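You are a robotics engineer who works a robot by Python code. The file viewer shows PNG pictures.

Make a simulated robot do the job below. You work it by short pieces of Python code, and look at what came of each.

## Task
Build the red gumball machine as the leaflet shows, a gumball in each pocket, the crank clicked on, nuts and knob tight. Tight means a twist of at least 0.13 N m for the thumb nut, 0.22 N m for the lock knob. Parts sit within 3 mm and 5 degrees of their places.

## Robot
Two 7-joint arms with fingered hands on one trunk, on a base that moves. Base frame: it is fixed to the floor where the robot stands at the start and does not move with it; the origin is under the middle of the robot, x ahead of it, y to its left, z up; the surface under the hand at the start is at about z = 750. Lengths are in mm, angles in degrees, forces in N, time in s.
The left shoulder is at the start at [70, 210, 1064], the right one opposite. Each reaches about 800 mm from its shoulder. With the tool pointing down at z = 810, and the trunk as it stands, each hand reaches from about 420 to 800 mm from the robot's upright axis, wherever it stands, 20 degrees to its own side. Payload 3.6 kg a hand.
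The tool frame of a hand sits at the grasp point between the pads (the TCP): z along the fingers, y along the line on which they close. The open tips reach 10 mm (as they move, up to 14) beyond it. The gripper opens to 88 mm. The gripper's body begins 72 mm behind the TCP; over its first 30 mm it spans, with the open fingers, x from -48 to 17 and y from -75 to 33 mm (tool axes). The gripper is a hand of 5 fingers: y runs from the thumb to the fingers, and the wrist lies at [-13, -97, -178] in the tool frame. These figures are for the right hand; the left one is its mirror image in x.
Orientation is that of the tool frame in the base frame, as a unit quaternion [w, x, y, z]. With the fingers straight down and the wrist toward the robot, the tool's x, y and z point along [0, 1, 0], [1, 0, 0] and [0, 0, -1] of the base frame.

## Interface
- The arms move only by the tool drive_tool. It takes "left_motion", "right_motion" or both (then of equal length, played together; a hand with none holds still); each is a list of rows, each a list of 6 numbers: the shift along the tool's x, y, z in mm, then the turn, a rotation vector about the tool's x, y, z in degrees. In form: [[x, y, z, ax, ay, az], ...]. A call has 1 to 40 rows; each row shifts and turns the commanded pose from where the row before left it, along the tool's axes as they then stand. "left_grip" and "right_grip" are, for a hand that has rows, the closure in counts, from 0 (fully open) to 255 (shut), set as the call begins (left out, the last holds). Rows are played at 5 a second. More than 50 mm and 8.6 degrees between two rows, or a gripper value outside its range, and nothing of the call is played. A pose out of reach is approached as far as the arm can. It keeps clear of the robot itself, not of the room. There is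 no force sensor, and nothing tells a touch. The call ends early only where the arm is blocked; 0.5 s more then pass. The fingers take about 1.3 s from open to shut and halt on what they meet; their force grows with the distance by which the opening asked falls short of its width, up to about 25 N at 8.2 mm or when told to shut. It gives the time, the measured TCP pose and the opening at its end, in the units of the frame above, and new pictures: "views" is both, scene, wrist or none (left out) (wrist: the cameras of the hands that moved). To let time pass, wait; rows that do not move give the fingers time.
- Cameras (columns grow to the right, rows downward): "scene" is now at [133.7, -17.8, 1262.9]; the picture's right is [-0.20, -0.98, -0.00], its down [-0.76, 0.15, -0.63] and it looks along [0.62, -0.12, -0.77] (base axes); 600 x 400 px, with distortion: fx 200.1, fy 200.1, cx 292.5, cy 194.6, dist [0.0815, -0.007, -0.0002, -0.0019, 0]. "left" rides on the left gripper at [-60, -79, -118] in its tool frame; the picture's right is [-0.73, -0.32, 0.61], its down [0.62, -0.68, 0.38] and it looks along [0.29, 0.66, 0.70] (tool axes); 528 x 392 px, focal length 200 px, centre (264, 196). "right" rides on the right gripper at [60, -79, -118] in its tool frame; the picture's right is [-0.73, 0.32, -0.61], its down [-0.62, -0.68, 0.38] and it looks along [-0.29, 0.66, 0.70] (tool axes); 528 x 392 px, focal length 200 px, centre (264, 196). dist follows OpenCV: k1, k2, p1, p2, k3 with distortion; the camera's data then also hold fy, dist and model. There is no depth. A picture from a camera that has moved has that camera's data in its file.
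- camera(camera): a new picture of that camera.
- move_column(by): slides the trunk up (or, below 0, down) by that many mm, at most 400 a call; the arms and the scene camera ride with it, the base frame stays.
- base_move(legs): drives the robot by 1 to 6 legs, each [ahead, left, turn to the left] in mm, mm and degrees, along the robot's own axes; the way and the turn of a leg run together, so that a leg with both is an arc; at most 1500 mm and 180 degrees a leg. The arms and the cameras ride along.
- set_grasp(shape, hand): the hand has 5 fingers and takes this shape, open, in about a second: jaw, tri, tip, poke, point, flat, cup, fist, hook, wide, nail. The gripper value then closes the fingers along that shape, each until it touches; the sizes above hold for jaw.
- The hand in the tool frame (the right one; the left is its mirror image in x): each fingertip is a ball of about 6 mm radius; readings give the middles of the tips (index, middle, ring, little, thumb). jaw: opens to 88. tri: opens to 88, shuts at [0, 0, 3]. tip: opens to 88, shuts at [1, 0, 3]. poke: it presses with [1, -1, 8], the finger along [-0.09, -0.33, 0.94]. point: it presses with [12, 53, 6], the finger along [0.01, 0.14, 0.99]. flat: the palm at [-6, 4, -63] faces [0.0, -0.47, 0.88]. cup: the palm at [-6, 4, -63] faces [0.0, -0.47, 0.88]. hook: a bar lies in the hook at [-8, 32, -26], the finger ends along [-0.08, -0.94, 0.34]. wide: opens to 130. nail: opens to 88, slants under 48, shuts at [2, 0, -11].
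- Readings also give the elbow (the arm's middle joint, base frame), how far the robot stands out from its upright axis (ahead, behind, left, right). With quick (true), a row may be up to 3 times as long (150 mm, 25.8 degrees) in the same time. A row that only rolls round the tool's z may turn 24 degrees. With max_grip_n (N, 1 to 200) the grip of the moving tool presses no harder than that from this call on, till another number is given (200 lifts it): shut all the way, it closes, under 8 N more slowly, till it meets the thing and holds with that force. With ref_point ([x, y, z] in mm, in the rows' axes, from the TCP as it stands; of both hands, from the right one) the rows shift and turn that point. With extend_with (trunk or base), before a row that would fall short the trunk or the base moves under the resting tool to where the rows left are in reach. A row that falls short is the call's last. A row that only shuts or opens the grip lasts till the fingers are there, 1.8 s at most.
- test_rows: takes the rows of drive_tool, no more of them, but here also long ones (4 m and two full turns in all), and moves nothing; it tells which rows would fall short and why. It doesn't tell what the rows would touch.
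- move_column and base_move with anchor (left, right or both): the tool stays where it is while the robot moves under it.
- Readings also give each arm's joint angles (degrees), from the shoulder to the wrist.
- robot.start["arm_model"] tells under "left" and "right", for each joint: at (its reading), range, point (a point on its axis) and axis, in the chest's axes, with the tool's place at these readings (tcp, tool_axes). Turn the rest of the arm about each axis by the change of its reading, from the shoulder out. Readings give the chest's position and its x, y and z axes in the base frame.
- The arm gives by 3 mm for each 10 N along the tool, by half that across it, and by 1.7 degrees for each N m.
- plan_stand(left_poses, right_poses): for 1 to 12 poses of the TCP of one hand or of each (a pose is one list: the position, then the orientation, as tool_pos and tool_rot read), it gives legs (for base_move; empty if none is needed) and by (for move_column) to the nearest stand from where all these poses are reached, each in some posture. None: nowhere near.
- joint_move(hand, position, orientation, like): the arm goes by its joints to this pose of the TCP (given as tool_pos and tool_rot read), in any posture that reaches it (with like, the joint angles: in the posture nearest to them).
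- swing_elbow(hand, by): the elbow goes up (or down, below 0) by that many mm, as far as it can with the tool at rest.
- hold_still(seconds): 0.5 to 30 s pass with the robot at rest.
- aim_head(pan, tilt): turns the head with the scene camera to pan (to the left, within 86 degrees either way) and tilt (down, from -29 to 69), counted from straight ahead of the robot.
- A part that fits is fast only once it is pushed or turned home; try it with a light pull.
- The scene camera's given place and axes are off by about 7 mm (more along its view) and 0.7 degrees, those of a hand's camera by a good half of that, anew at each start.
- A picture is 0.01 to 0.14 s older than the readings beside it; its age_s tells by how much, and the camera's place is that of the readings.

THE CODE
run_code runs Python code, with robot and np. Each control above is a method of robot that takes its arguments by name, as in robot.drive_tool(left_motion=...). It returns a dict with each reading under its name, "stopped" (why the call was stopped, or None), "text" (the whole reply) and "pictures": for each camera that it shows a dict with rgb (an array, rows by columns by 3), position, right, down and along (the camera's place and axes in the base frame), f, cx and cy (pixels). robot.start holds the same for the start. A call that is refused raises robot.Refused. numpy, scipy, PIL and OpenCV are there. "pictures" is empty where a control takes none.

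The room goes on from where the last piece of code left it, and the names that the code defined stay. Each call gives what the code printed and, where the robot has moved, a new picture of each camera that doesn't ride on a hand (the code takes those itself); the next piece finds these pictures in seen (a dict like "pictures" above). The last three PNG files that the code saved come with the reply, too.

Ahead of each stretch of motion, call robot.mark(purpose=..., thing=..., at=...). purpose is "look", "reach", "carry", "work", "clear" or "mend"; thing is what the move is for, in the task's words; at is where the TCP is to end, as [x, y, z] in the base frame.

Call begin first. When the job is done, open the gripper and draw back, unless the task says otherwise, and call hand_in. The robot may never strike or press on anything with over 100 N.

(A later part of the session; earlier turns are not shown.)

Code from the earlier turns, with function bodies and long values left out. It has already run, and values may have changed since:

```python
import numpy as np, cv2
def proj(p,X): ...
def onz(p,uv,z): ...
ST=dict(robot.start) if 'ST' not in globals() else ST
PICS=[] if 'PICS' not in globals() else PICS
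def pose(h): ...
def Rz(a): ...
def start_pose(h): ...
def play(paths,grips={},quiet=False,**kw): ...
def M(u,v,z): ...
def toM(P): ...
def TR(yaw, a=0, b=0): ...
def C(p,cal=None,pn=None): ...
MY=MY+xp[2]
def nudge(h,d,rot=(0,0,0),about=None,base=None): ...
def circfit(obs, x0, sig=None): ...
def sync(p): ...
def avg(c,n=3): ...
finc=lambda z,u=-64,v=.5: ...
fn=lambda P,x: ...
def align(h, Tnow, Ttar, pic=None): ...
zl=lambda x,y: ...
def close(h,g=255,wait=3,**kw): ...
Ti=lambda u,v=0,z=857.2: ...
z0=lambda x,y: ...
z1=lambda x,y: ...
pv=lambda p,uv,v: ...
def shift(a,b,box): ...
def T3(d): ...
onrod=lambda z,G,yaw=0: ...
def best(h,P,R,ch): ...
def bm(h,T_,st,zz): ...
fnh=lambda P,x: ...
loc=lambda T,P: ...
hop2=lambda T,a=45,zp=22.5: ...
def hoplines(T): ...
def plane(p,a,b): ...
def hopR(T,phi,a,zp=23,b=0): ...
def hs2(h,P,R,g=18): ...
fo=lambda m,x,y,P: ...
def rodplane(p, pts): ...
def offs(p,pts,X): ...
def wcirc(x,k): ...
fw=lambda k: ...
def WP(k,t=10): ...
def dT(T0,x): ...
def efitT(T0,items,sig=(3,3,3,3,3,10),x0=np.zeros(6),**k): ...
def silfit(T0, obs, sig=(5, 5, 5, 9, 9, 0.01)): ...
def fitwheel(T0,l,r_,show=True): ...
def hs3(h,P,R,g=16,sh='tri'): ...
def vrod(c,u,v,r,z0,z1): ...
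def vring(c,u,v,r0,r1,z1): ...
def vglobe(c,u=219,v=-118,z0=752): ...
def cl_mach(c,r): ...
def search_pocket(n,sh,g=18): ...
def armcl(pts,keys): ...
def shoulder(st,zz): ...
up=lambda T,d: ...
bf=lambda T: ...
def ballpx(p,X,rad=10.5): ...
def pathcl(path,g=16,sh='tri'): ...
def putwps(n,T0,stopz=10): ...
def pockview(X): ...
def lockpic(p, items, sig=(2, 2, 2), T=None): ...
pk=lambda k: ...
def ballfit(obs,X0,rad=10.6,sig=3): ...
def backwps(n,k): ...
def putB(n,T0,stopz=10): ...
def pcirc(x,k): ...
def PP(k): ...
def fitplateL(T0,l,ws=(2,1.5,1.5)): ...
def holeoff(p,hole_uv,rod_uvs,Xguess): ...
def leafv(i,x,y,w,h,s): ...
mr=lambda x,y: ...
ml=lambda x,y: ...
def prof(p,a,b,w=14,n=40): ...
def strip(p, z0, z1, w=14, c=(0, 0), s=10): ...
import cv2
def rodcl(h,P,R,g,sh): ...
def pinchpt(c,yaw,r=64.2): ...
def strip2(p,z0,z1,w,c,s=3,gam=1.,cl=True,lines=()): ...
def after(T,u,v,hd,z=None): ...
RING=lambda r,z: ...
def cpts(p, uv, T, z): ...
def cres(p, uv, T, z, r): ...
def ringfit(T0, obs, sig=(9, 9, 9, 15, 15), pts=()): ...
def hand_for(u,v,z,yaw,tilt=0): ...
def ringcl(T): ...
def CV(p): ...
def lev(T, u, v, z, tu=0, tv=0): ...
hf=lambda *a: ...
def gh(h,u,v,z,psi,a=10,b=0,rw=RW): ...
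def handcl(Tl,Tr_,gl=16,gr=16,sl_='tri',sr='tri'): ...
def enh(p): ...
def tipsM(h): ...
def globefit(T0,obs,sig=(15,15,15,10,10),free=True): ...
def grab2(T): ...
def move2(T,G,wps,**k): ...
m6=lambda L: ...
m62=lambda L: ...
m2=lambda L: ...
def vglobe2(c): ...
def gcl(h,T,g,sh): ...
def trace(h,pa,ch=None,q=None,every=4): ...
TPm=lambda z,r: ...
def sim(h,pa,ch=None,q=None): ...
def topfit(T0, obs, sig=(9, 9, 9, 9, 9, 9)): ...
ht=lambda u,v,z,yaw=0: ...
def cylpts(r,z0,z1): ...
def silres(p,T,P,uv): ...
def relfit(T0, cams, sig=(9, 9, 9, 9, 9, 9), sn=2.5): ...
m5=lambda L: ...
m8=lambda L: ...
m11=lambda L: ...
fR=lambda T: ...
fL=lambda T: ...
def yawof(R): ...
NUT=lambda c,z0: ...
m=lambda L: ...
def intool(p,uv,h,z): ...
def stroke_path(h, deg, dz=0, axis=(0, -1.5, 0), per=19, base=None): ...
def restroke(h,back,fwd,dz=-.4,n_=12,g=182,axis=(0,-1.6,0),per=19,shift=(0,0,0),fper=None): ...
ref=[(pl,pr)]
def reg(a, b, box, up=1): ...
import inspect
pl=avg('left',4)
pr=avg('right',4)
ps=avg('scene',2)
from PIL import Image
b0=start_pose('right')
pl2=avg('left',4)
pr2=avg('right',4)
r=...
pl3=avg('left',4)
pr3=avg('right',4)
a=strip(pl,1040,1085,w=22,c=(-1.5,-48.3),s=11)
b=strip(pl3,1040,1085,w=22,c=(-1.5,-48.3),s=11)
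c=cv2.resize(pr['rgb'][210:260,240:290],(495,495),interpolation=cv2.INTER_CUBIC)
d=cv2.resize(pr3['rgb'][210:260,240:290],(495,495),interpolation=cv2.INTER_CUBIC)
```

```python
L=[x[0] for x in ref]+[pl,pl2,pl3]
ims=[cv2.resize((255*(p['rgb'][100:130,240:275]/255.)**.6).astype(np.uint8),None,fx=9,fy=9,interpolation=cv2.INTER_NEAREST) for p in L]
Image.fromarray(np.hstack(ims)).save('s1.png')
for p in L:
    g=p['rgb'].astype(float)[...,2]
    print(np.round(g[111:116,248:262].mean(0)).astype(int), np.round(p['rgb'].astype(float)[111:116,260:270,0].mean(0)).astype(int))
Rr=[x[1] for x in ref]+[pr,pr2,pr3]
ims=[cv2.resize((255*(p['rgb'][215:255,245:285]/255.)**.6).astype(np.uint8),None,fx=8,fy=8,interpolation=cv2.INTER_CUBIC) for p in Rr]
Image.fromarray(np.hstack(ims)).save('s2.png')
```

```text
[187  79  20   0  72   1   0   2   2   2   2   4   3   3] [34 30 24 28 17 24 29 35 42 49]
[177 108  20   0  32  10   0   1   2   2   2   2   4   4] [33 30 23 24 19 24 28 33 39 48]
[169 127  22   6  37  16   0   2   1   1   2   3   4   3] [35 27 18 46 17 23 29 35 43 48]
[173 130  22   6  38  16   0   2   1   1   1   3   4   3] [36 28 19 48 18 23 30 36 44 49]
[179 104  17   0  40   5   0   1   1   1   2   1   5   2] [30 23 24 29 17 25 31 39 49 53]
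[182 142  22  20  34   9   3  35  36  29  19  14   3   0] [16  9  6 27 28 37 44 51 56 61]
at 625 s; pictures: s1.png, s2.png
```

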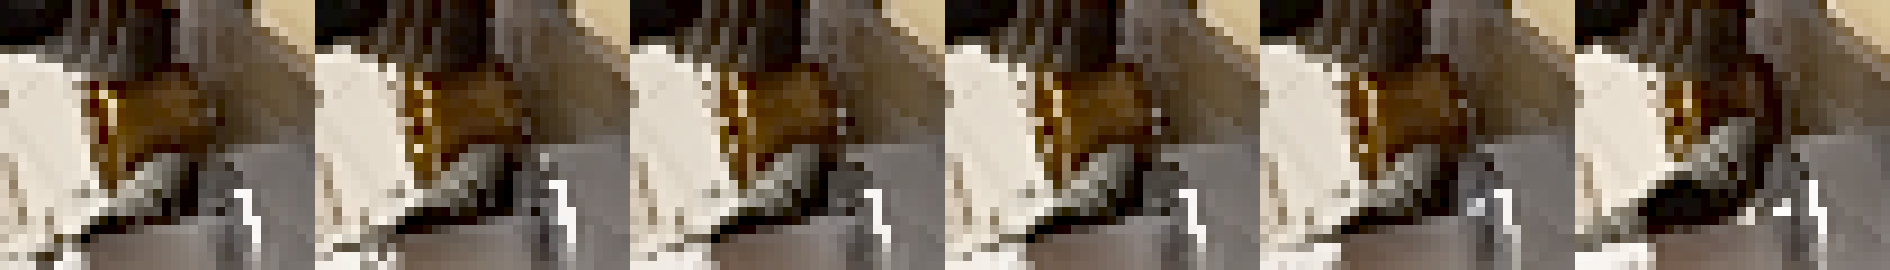

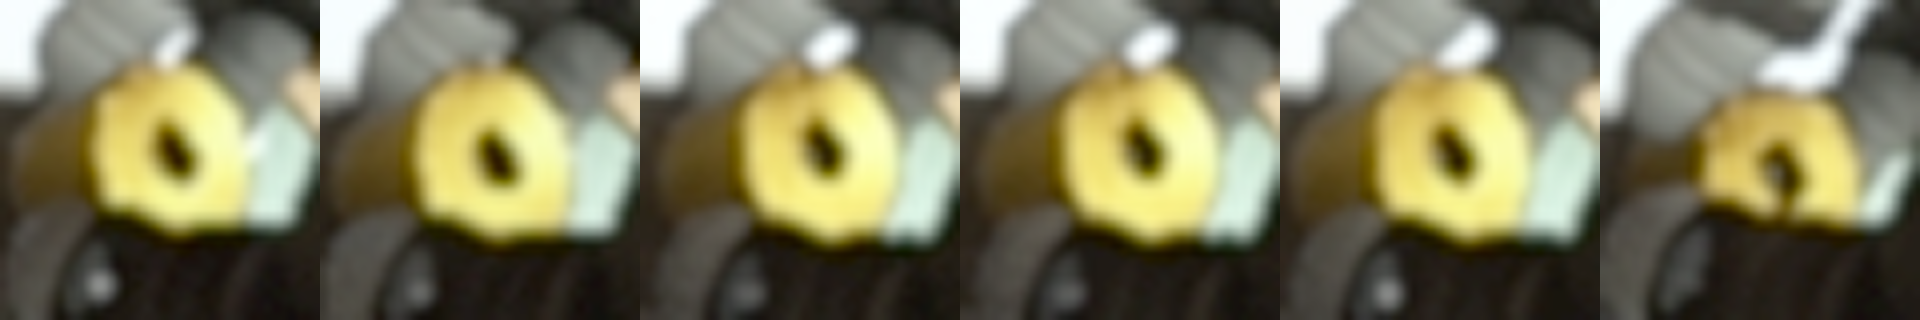

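```python
print(type(PICS),len(PICS))
it=list(PICS.items()) if isinstance(PICS,dict) else list(enumerate(PICS))
for k,p in it[-40:]:
    try: print(k,p.get('cam'),p.get('t'),toM(p['position']).round(0))
    except Exception as e: print(k,type(p),e)
```

```text
<class 'list'> 314
274 right None [ -75.  -61. 1259.]
275 left None [ -87.  222. 1139.]
276 right None [ -74.  -59. 1244.]
277 left None [ -87.  222. 1139.]
278 right None [ -74.  -60. 1221.]
279 left None [ -87.  222. 1139.]
280 right None [ -73.  -60. 1203.]
281 left None [ -88.  222. 1139.]
282 right None [ -75.  -57. 1189.]
283 left None [ -88.  222. 1139.]
284 right None [ -76.  -58. 1180.]
285 left None [ -89.  221. 1140.]
286 right None [ 179. -265.  905.]
287 left None [ -86.  221. 1140.]
288 right None [ 178. -265.  881.]
289 right None [ 178. -264.  879.]
290 right None [ 180. -264.  903.]
291 right None [ -56. -131. 1196.]
292 left None [ -87.  222. 1141.]
293 right None [ -55. -133. 1188.]
294 left None [ -87.  222. 1141.]
295 right None [ -56. -132. 1185.]
296 left None [ -87.  222. 1141.]
297 right None [ -56. -133. 1181.]
298 left None [ -87.  222. 1141.]
299 right None [ -25.   48. 1182.]
300 left None [ -86.  221. 1139.]
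301 right None [ -91.   -7. 1180.]
302 left None [ -86.  221. 1139.]
303 left None [ -86.  221. 1139.]
304 right None [ -91.   -7. 1180.]
305 left None [ -86.  221. 1139.]
306 right None [ -93.   -8. 1179.]
307 left None [ -86.  221. 1139.]
308 right None [ -93.   -8. 1179.]
309 scene None [-283. -178. 1488.]
310 left None [ -85.  223. 1139.]
311 right None [ -91.   -6. 1180.]
312 left None [ -85.  223. 1139.]
313 right None [ -92.   -6. 1181.]
at 625 s; pictures: none, as the robot has not moved
```

```python
idx=[287,292,294,296,298,303,312]
ims=[]
for i in idx:
    p=PICS[i];im=cv2.resize((255*(p['rgb'][100:128,236:280]/255.)**.55).astype(np.uint8),None,fx=10,fy=10,interpolation=cv2.INTER_CUBIC)
    im=np.ascontiguousarray(np.rot90(im,-1))
    for x in range(240,280,5):
        y=int((x-236+.5)*10);cv2.line(im,(0,y),(12,y),(0,255,255),1);cv2.putText(im,str(x),(14,y+4),0,.4,(0,255,255),1)
    ims.append(im)
Image.fromarray(np.hstack(ims)).save('s1.png')
p=PICS[287]
for z in (1049.5,1061.7): print(z,proj(C(p),np.array([M(-1.5,-48.3,z),M(-1.5,49.7,z)])).round(1))
im=cv2.resize((255*(p['rgb'][70:180,220:320]/255.)**.55).astype(np.uint8),None,fx=8,fy=8,interpolation=cv2.INTER_CUBIC)
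im2=cv2.resize((255*(pl3['rgb'][70:180,220:320]/255.)**.55).astype(np.uint8),None,fx=8,fy=8,interpolation=cv2.INTER_CUBIC)
Image.fromarray(np.hstack([np.rot90(im,-1),np.rot90(im2,-1)])).save('s2.png')
```

```text
1049.5 [[263.2 112.8]
 [294.6 140. ]]
1061.7 [[254.7 114.1]
 [283.4 142.3]]
at 625 s; pictures: s1.png, s2.png
```

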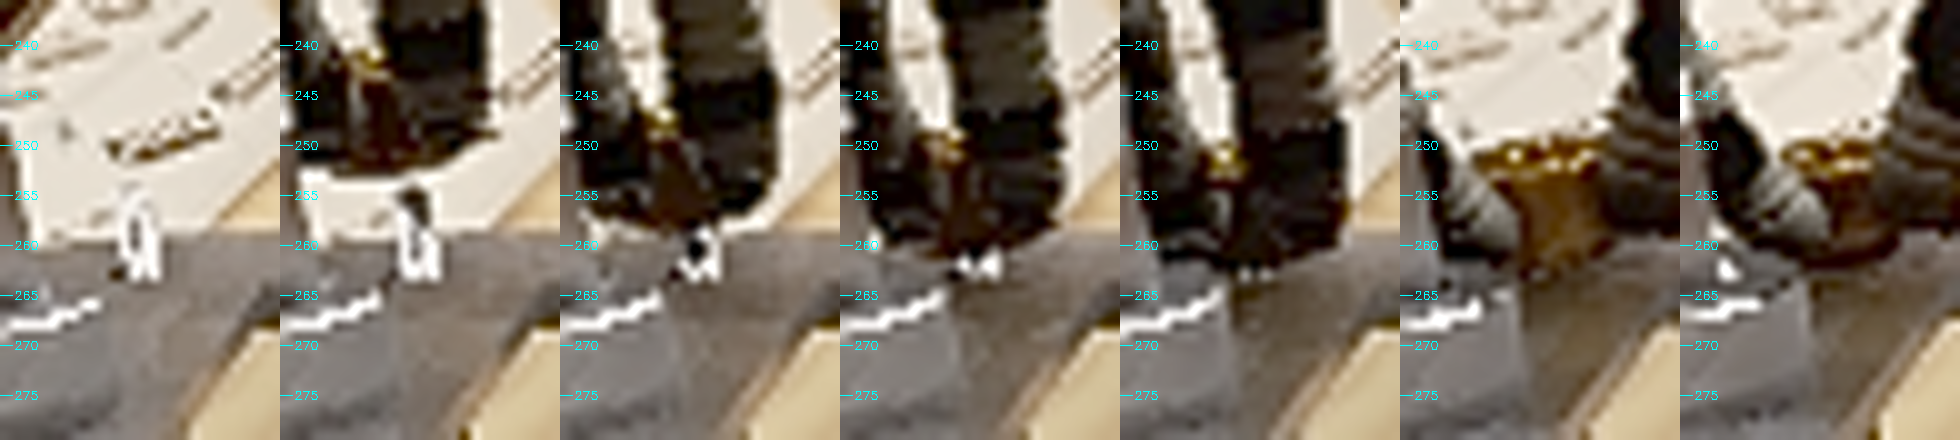

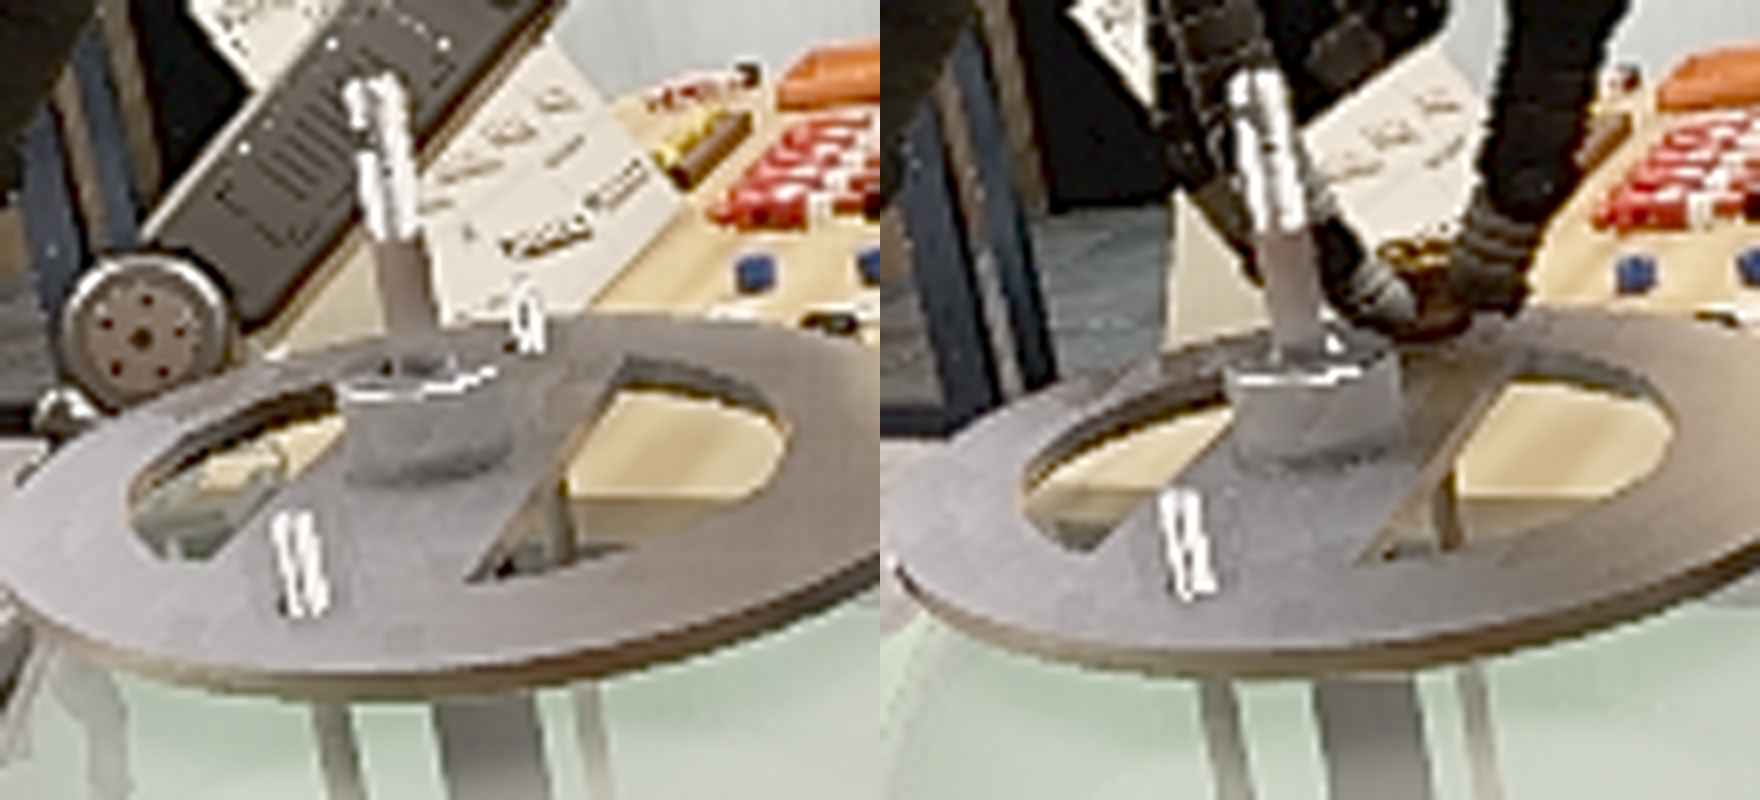

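```python
boxes=dict(bg=(225,15,250,40),strip=(328,175,362,218),leaflet=(380,200,440,260),base=(440,140,500,175),bodytop=(385,150,412,180),coin=(405,25,450,45),hub=(262,114,282,140),Lrod=(278,135,300,150),rodtop=(226,122,250,138),lid=(350,22,390,40))
for i in [292,298,300,302,303,305,307,310,312]:
    print(i,{k:reg(PICS[287],PICS[i],b).tolist() for k,b in boxes.items()})
```

```text
292 {'bg': [0.07, -0.02], 'strip': [0.03, -0.02], 'leaflet': [-0.3, -0.16], 'base': [-0.29, -0.04], 'bodytop': [-0.36, 0.02], 'coin': [-0.47, 0.1], 'hub': [-0.06, 0.21], 'Lrod': [0.18, -0.08], 'rodtop': [0.13, 0.67], 'lid': [-0.17, 0.15]}
298 {'bg': [0.08, 0.07], 'strip': [0.06, 0.02], 'leaflet': [-0.33, -0.03], 'base': [-0.5, 0.23], 'bodytop': [-0.42, 0.22], 'coin': [-0.65, 0.75], 'hub': [0.2, 0.82], 'Lrod': [0.65, 0.34], 'rodtop': [0.25, 0.63], 'lid': [-0.18, 0.48]}
300 {'bg': [0.06, -0.07], 'strip': [-0.22, -0.31], 'leaflet': [-0.65, -0.35], 'base': [-0.77, -0.33], 'bodytop': [-1.77, -0.76], 'coin': [-0.96, -0.1], 'hub': [-0.71, -0.68], 'Lrod': [-0.29, -0.95], 'rodtop': [-1.34, 10.24], 'lid': [-0.39, -0.05]}
302 {'bg': [0.13, 0.03], 'strip': [-0.14, -0.18], 'leaflet': [-0.61, -0.26], 'base': [-0.81, -0.11], 'bodytop': [-1.92, -0.06], 'coin': [-0.97, 0.41], 'hub': [-0.11, 0.71], 'Lrod': [-0.28, 0.1], 'rodtop': [-0.31, -0.21], 'lid': [-0.39, 0.35]}
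303 {'bg': [0.12, 0.03], 'strip': [-0.19, -0.21], 'leaflet': [-0.67, -0.3], 'base': [-0.86, -0.12], 'bodytop': [-1.88, -0.28], 'coin': [-0.99, 0.3], 'hub': [-0.05, 0.54], 'Lrod': [-0.03, -0.49], 'rodtop': [-0.63, -0.29], 'lid': [-0.3, 0.29]}
305 {'bg': [0.18, 0.11], 'strip': [-0.2, -0.2], 'leaflet': [-0.83, -0.28], 'base': [-1.17, -0.08], 'bodytop': [-2.22, -0.27], 'coin': [-1.36, 0.74], 'hub': [-0.18, 0.48], 'Lrod': [-0.19, -0.24], 'rodtop': [-0.58, -0.08], 'lid': [-0.48, 0.48]}
307 {'bg': [0.18, 0.11], 'strip': [-0.2, -0.2], 'leaflet': [-0.83, -0.28], 'base': [-1.17, -0.08], 'bodytop': [-2.22, -0.27], 'coin': [-1.36, 0.75], 'hub': [-0.19, 0.48], 'Lrod': [-0.19, -0.24], 'rodtop': [-0.57, -0.08], 'lid': [-0.48, 0.48]}
310 {'bg': [0.15, -0.08], 'strip': [-0.3, -0.33], 'leaflet': [-0.99, -0.47], 'base': [-1.37, -0.27], 'bodytop': [-2.51, -0.62], 'coin': [-1.46, 0.29], 'hub': [-0.48, -0.14], 'Lrod': [-0.49, -0.82], 'rodtop': [-0.99, -0.43], 'lid': [-0.5, 0.2]}
312 {'bg': [0.18, -0.06], 'strip': [-0.35, -0.34], 'leaflet': [-1.21, -0.59], 'base': [-1.65, -0.34], 'bodytop': [-3.41, -0.42], 'coin': [-1.97, 0.65], 'hub': [-1.03, -0.33], 'Lrod': [-1.32, -0.9], 'rodtop': [-1.31, -0.32], 'lid': [-0.56, 0.24]}
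at 625 s; pictures: none, as the robot has not moved
```

```python
A=PICS[287]['rgb'];B=PICS[312]['rgb']
ga=(255*(cv2.cvtColor(A,cv2.COLOR_RGB2GRAY)/255.)**.55).astype(np.uint8);gb=(255*(cv2.cvtColor(B,cv2.COLOR_RGB2GRAY)/255.)**.55).astype(np.uint8)
ov=np.dstack([ga,gb,gb])[0:260,220:528]
Image.fromarray(np.ascontiguousarray(np.rot90(cv2.resize(ov,None,fx=5,fy=5,interpolation=cv2.INTER_CUBIC),-1))).save('s1.png')
f=lambda X:np.rot90(cv2.resize((255*(X[0:220,300:528]/255.)**.55).astype(np.uint8),None,fx=4.4,fy=4.4,interpolation=cv2.INTER_CUBIC),-1)
Image.fromarray(np.hstack([f(A),f(B)])).save('s2.png')
print(ST['robot x, y, heading'],ST['chest position'],ST['chest axes'])
```

```text
[-60.6, -168.4, 21.8] [-49.8, -166.0, 1288.6] [[0.9285, 0.3712, -0.0047], [-0.3712, 0.9285, -0.0014], [0.0038, 0.0031, 1.0]]
at 625 s; pictures: s1.png, s2.png
```

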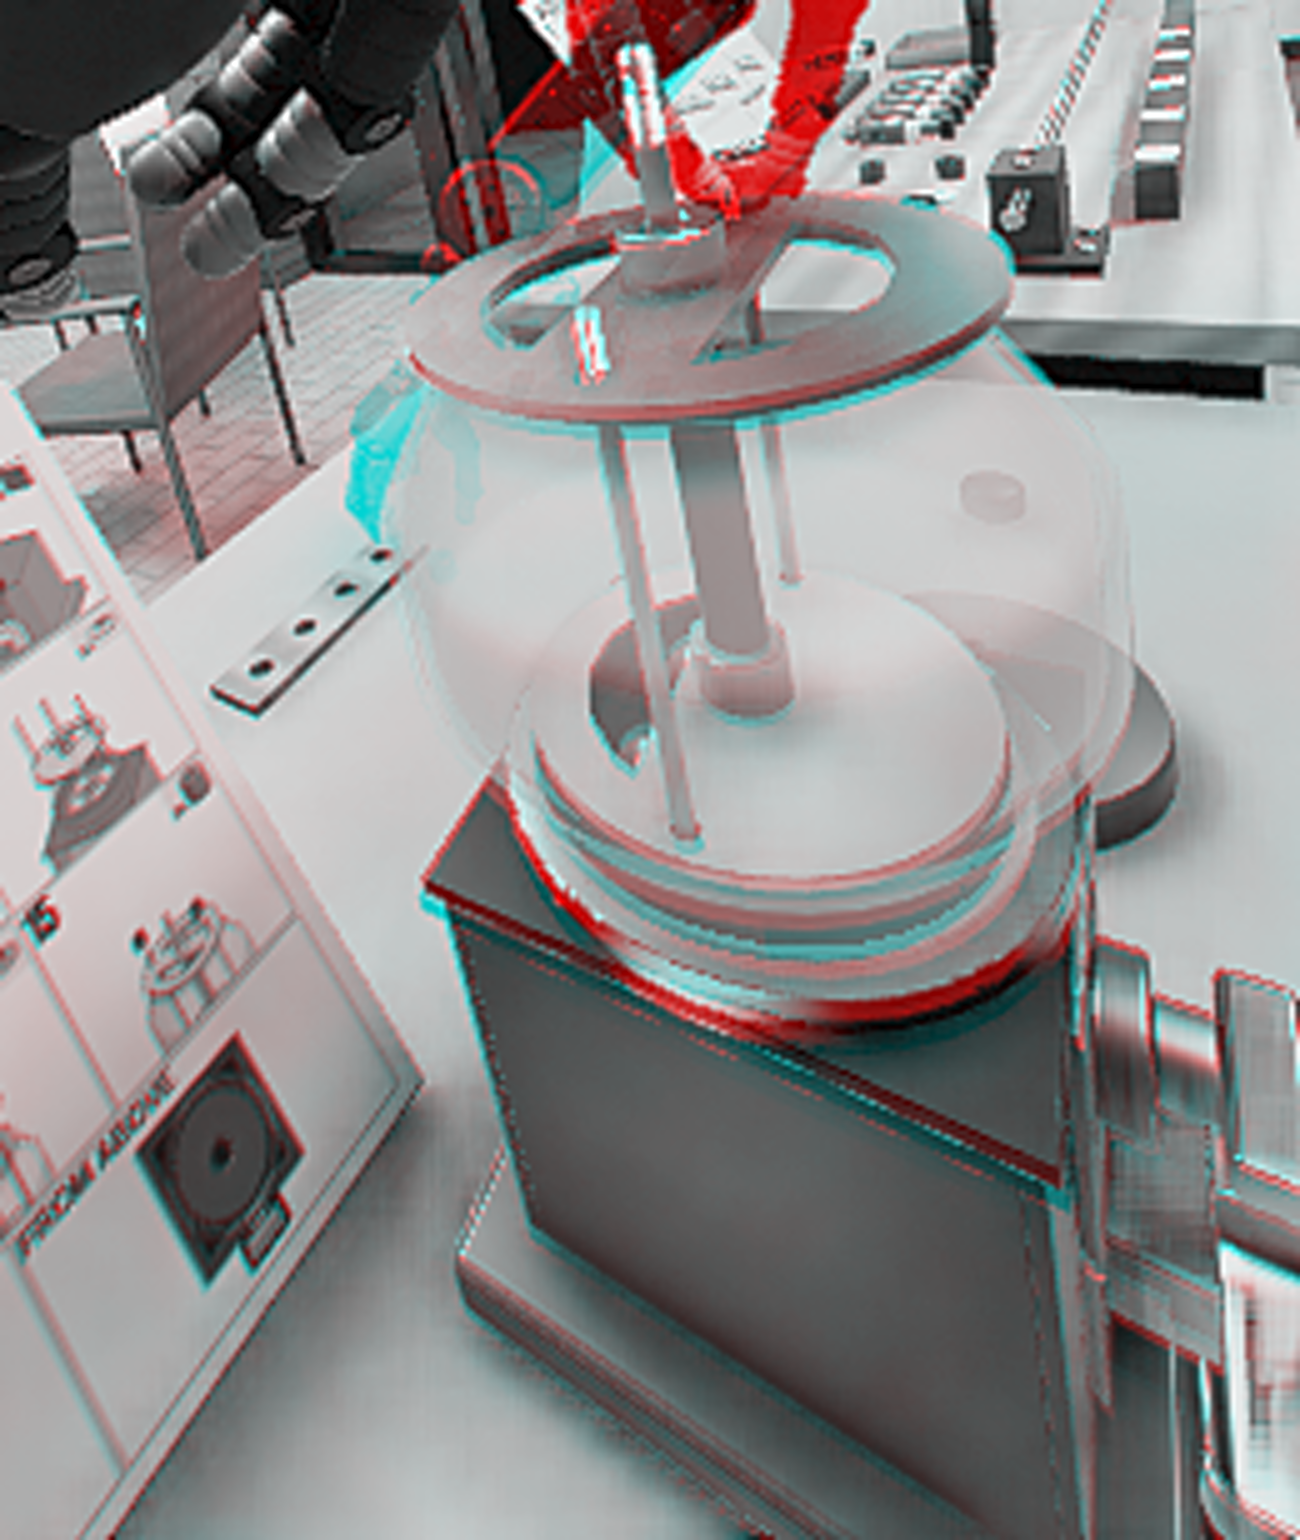

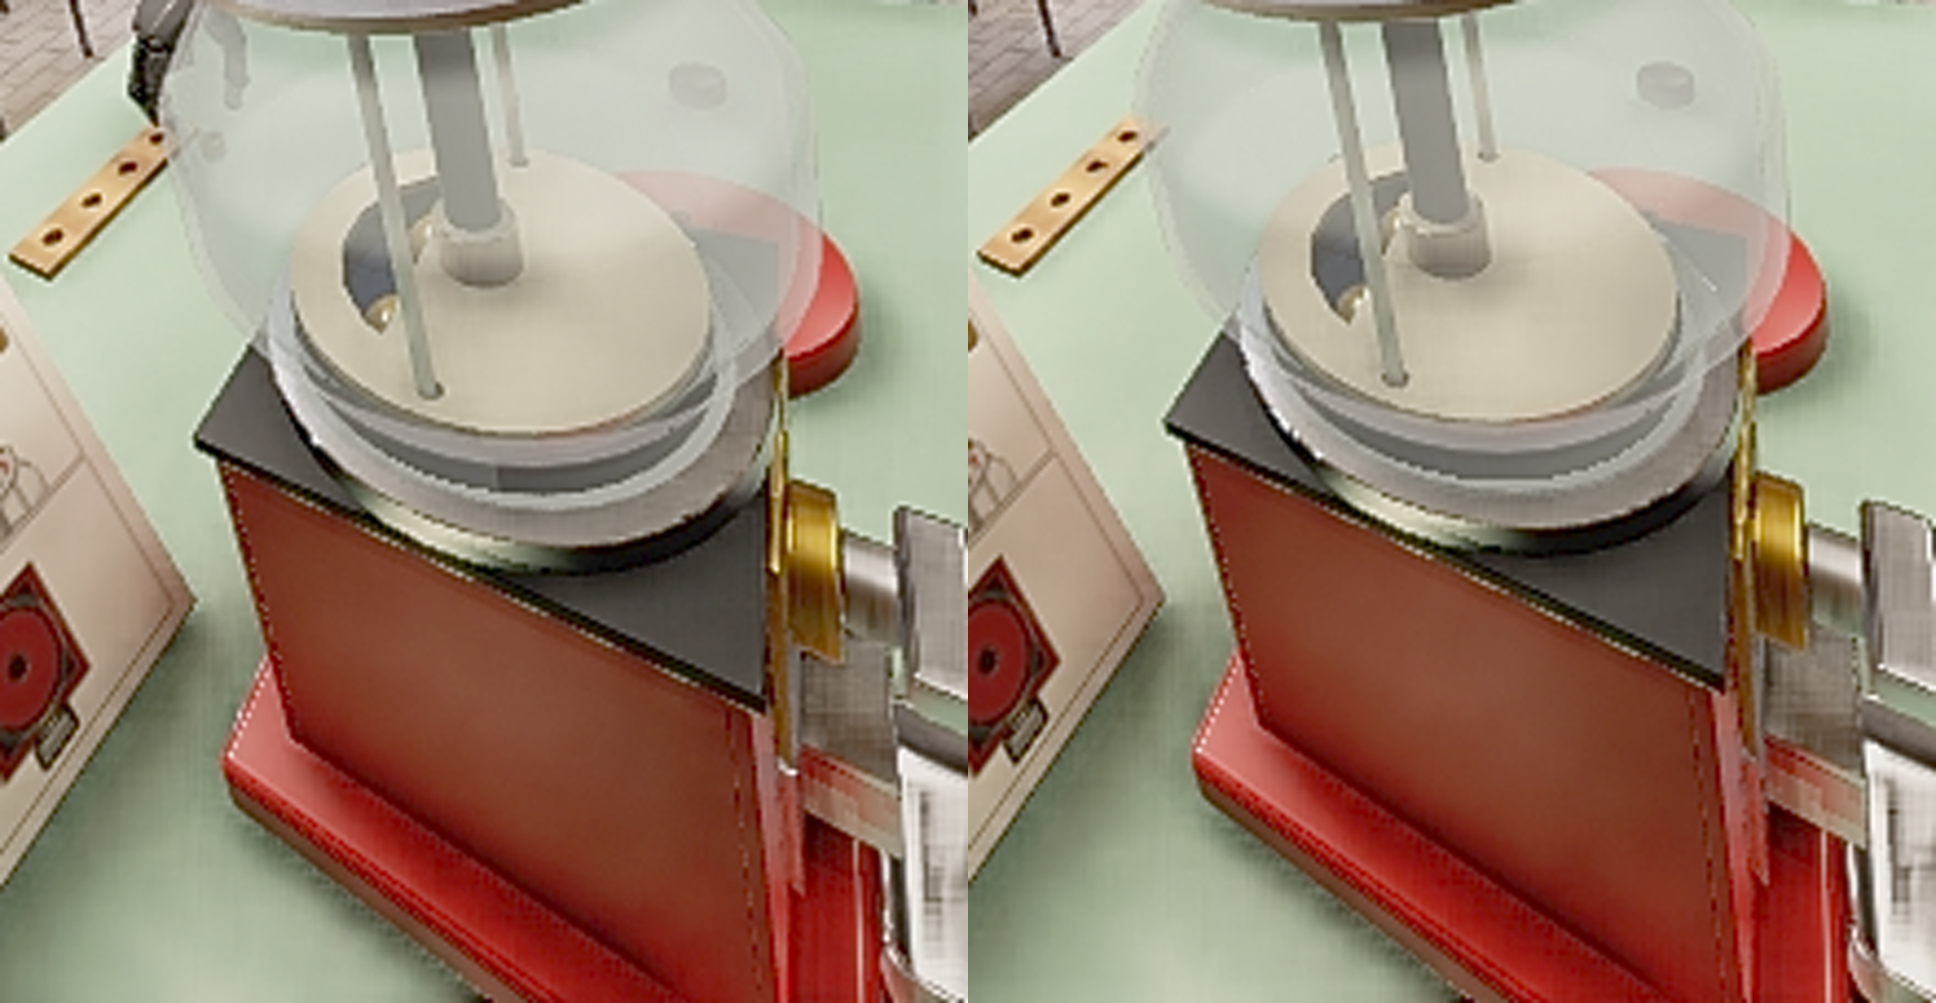

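```python
h='right';b=start_pose(h)
robot.mark(purpose='work',thing='thumb nut',at=b[0].tolist())
r=play({h:[b]*2},{h:178})
la=avg('left',3);ra=avg('right',3);Ta=pose(h)
r=play({h:stroke_path(h,-128,axis=(0,-1.6,0),per=22)})
lb=avg('left',3);rb=avg('right',3);Tb=pose(h)
print(toM(Ta[0]),toM(Tb[0]),toM(b[0]),toM(start_pose(h)[0]))
for p in (la,lb): print({k:reg(PICS[287],p,bx).tolist() for k,bx in boxes.items()})
f=lambda p:cv2.resize((255*(p['rgb'][205:265,235:295]/255.)**.6).astype(np.uint8),None,fx=8,fy=8,interpolation=cv2.INTER_CUBIC)
g=lambda p:np.rot90(cv2.resize((255*(p['rgb'][95:155,236:296]/255.)**.55).astype(np.uint8),None,fx=8,fy=8,interpolation=cv2.INTER_CUBIC),-1)
Image.fromarray(np.vstack([np.hstack([f(pr3),f(ra),f(rb)]),np.hstack([g(PICS[287]),g(la),g(lb)])])).save('s1.png')
```

```text
right pos [ 375.8  -58.4 1062.5] gap 25.8 q [113.2, 19.0, -122.2, 125.2, 63.3, -80.1, 131.1] elb [377.3, -303.5, 1393.5] chestz 1289.1 t 626.1
   meas-cmd [-2.71  0.51  2.5 ] rot [ 0.    0.   -0.22]
right pos [ 374.4  -57.3 1062. ] gap 25.7 q [96.2, 39.5, -107.0, 103.7, 123.6, -52.3, -58.6] elb [389.6, -406.4, 1308.9] chestz 1290.0 t 628.2
   meas-cmd [-1.5   0.41  2.  ] rot [-0.08  0.22 -0.2 ]
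[  -2.19  -50.27 1063.51] [  -6.87  -48.73 1063.14] [  -1.39  -50.55 1060.  ] [  -4.18  -49.85 1060.  ]
{'bg': [0.13, 0.08], 'strip': [-0.04, -0.08], 'leaflet': [-0.51, -0.13], 'base': [-0.85, -0.0], 'bodytop': [-2.03, -0.13], 'coin': [-1.09, 0.84], 'hub': [0.04, 0.58], 'Lrod': [0.02, 0.04], 'rodtop': [-0.18, 0.45], 'lid': [-0.28, 0.4]}
{'bg': [0.06, -0.01], 'strip': [0.01, -0.06], 'leaflet': [-0.26, -0.14], 'base': [-0.41, -0.02], 'bodytop': [-1.74, -0.13], 'coin': [-0.68, 0.78], 'hub': [0.3, 0.48], 'Lrod': [0.5, 0.11], 'rodtop': [0.58, 0.76], 'lid': [-0.13, 0.24]}
at 628 s; pictures: scene, s1.png
```

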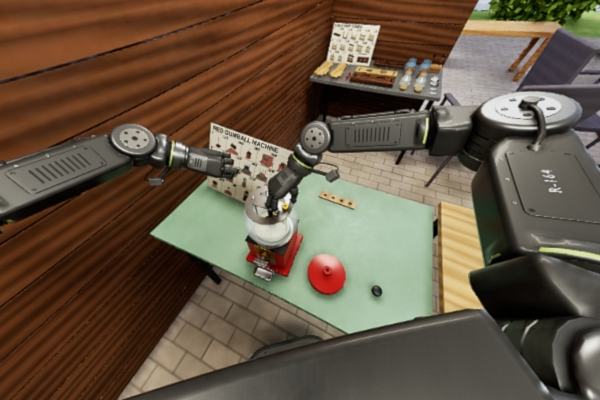

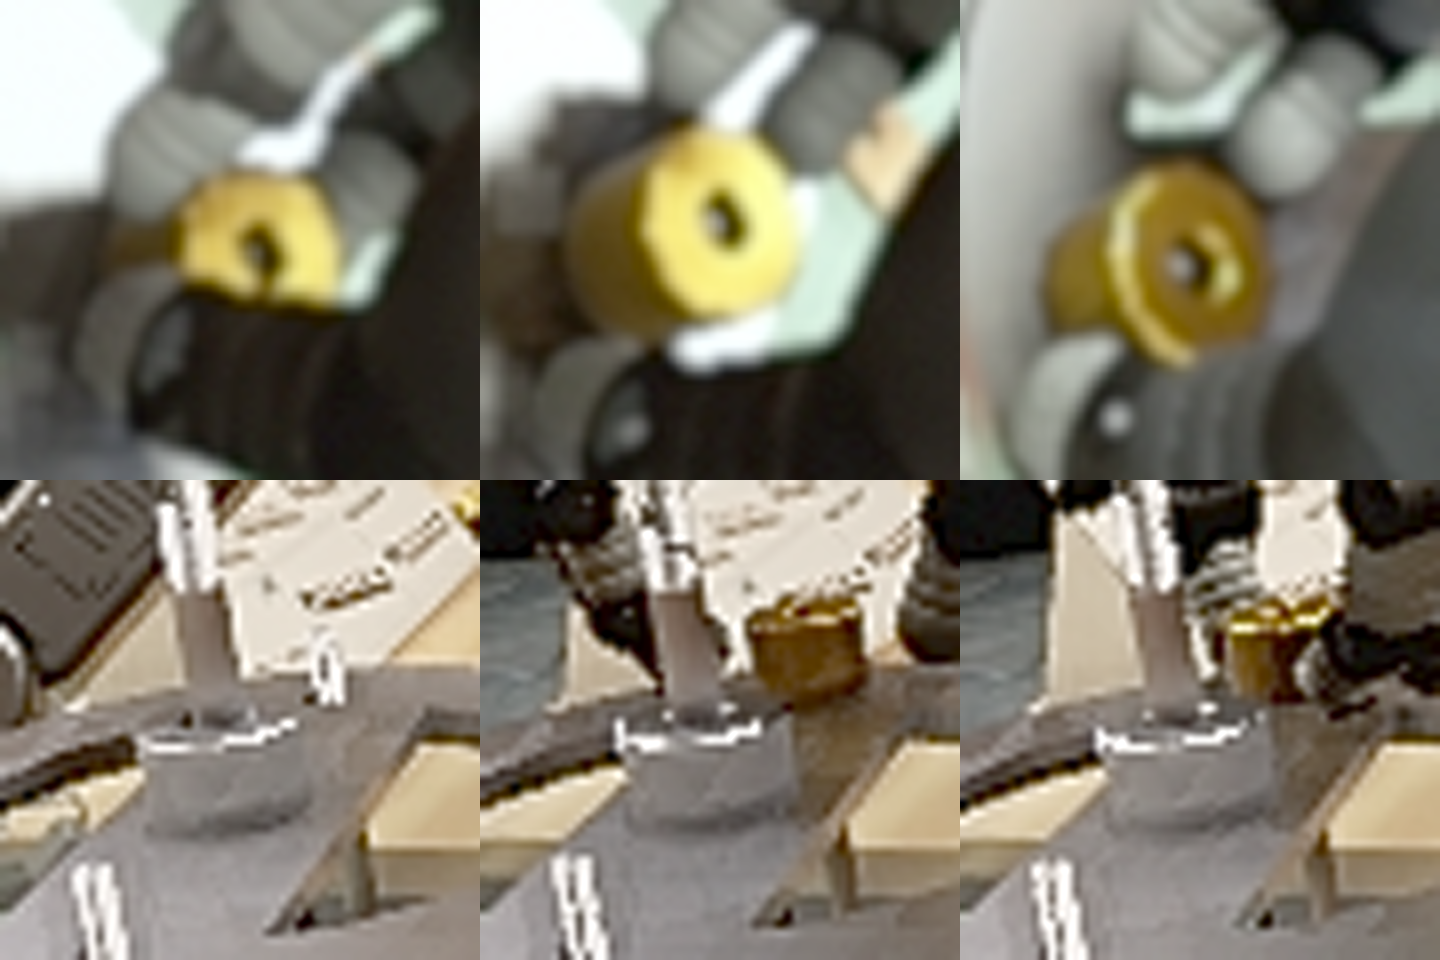

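```python
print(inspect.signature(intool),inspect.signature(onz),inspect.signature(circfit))
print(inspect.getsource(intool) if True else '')
def ray_tool(p,h,uv,zt):
    T=p.get('T') 
    return None
print(ra.keys())
p=PICS[291]
f=lambda p:cv2.resize((255*(p['rgb'][205:265,235:295]/255.)**.6).astype(np.uint8),None,fx=10,fy=10,interpolation=cv2.INTER_CUBIC)
Image.fromarray(np.hstack([f(PICS[291]),f(ra),f(rb)])).save('s1.png')
```

```text
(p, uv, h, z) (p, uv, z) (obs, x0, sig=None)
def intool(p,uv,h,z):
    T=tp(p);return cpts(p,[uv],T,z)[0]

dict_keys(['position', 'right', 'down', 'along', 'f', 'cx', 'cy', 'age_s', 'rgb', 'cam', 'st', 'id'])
at 628 s; pictures: s1.png
```

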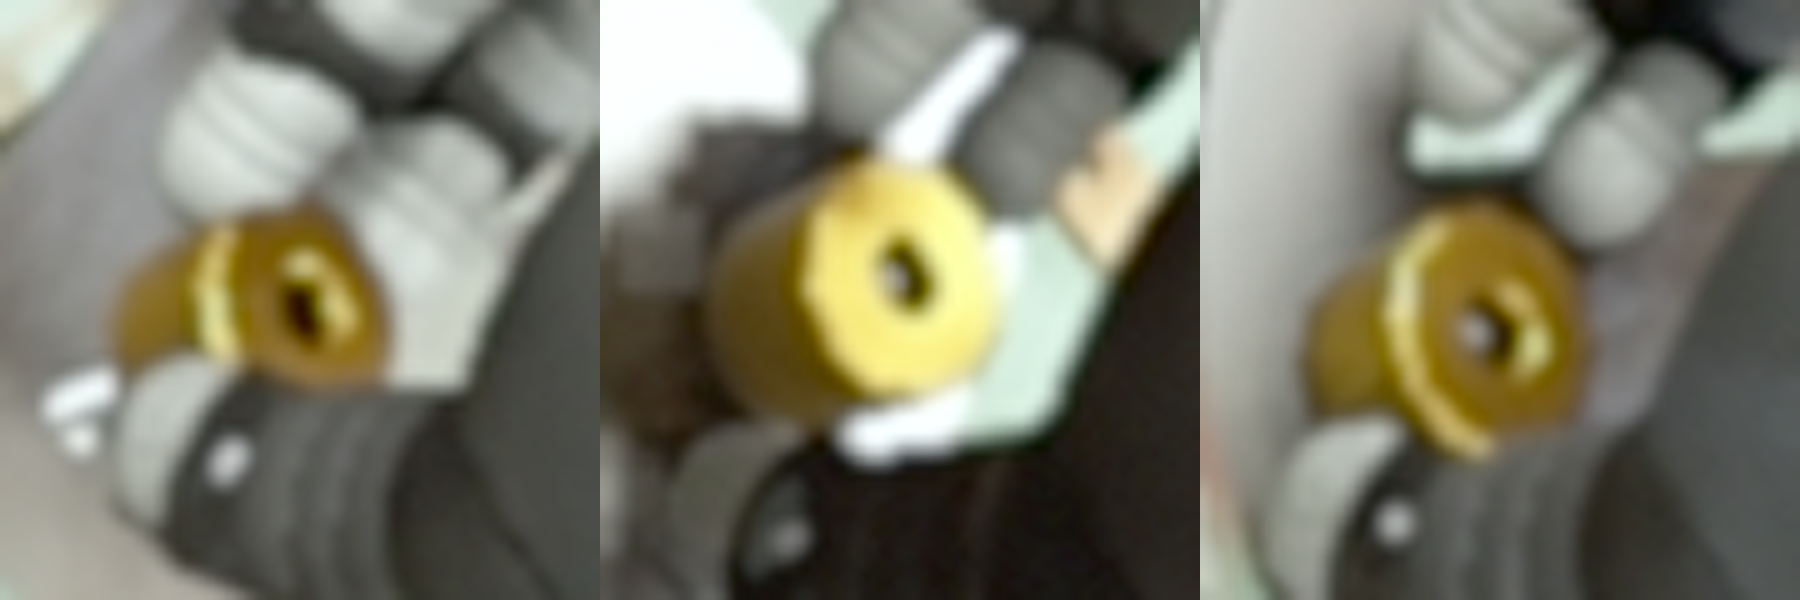

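```python
n0=intool(PICS[291],(264.5,234.7),'right',-3);na=intool(ra,(264.8,232.3),'right',-3);nb=intool(rb,(263.3,237.5),'right',-3)
print(n0,na,nb)
Ca=b;Cb=start_pose('right')
def centre2(Ca,na,Cb,nb):
    A=np.zeros((4,4));y=np.zeros(4)
    for k,(Cc,n) in enumerate(((Ca,na),(Cb,nb))):
        A[2*k:2*k+2,:2]=np.eye(2);A[2*k:2*k+2,2:]=Cc[1][:2,:2];y[2*k:2*k+2]=Cc[0][:2]+Cc[1][:2,:2]@n[:2]
    x=np.linalg.solve(A,y);return x[:2],x[2:]
N,e=centre2(Ca,na,Cb,nb);print('nut',toM([N[0],N[1],0]),'cam err',e,'free grasp centre in tool',n0[:2]-e)
print('old axis',toM(Cb[0]+Cb[1]@np.array([0,-1.6,0])))
```

```text
[-0.01 -2.15 -3.  ] [ 0.5  -0.31 -3.  ] [ 0.05 -4.71 -3.  ]
nut [ -0.52 -51.23   0.  ] cam err [ 1.35 -1.02] free grasp centre in tool [-1.36 -1.13]
old axis [  -2.95  -50.88 1060.  ]
at 628 s; pictures: none, as the robot has not moved
```

```python
AX=np.array([-1.5,-.9,0])
def npose(N,z,yaw,h='right'):
    R=TR(yaw);ax=AX*([1,1,1] if h=='right' else [-1,1,1]);return (np.array([N[0],N[1],z])-R@ax,R)
def arc(N,z0,z1,y0,y1,per=19,h='right'):
    n=int(np.ceil(abs(y1-y0)/per));return [npose(N,z0+(z1-z0)*k/n,y0+(y1-y0)*k/n,h) for k in range(1,n+1)]
SH=[]
def turn(h,N,z,y0,y1,n_,dz=-.3,per=19):
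    play({h:[npose(N,z,y0,h)]*3},{h:255},max_grip_n=n_,quiet=True);t0=np.array(ST[h+'_fingertips'])[[0,1,4]]
    r=play({h:arc(N,z,z+dz,y0,y1,per,h)},quiet=True);t1=np.array(ST[h+'_fingertips'])[[0,1,4]]
    d=Rz(-MY)@(pose(h)[0]-start_pose(h)[0])
    print('tips',t0[:,:2].round(1).tolist(),'->',t1[:,:2].round(1).tolist(),'meas-cmd',d.round(1),'yaw',round(yawof(pose(h)[1]),1),r['stopped']);return r
def back(h,N,z,y1,y0,g=180):
    b_=start_pose(h);r=play({h:[b_]*2+arc(N,z,z,y1,y0,22,h)},{h:g},quiet=True)
    SH.append((avg('left',3),avg('right',3)));return r
z=1059.
robot.mark(purpose='work',thing='thumb nut',at=npose(N,z-1,12)[0].tolist())
r=play({h:[npose(N,z,140)]},quiet=True);SH.append((avg('left',3),avg('right',3)))
for k in range(3):
    r=turn(h,N,z,140,12,12)
    if r['stopped']:break
    z-=.3
    r=back(h,N,z,12,140)
f=lambda p:cv2.resize((255*(p['rgb'][205:265,235:295]/255.)**.6).astype(np.uint8),None,fx=8,fy=8,interpolation=cv2.INTER_CUBIC)
Image.fromarray(np.vstack([np.hstack([f(x[1]) for x in SH]),np.hstack([g(x[0]) for x in SH])])).save('s1.png')
Image.fromarray(cv2.resize(SH[-1][1]['rgb'],None,fx=2.5,fy=2.5,interpolation=cv2.INTER_CUBIC)).save('s2.png')
for x in SH: print({k:reg(PICS[287],x[0],boxes[k]).tolist() for k in ('leaflet','base','bodytop','hub','coin')})
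```

```text
tips [[8.1, 9.6], [-7.8, 10.7], [1.5, -11.9]] -> [[6.4, 9.0], [-8.6, 12.0], [-0.5, -11.6]] meas-cmd [-3.3  0.4  1.8] yaw 11.5 None
tips [[6.8, 8.3], [-6.7, 13.1], [-0.2, -12.4]] -> [[7.1, 7.8], [-8.1, 11.2], [-0.6, -13.1]] meas-cmd [-2.1  2.   1.5] yaw 11.9 None
tips [[7.4, 10.1], [-6.9, 13.3], [0.0, -11.9]] -> [[8.2, 8.6], [-8.3, 11.3], [0.0, -11.9]] meas-cmd [-3.4  2.   2.8] yaw 11.7 None
{'leaflet': [-0.24, -0.09], 'base': [-0.37, -0.02], 'bodytop': [-1.76, -0.14], 'hub': [0.28, 0.42], 'coin': [-0.62, 0.68]}
{'leaflet': [-0.29, -0.15], 'base': [-0.47, -0.01], 'bodytop': [-1.86, -0.0], 'hub': [0.19, 0.63], 'coin': [-0.73, 0.8]}
{'leaflet': [-0.55, -0.25], 'base': [-0.83, -0.09], 'bodytop': [-2.07, 0.02], 'hub': [-0.14, 0.29], 'coin': [-1.03, 0.72]}
{'leaflet': [-0.24, -0.13], 'base': [-0.44, 0.01], 'bodytop': [-1.83, 0.16], 'hub': [0.27, 0.81], 'coin': [-0.71, 0.87]}
at 651 s; pictures: scene, s1.png, s2.png
```

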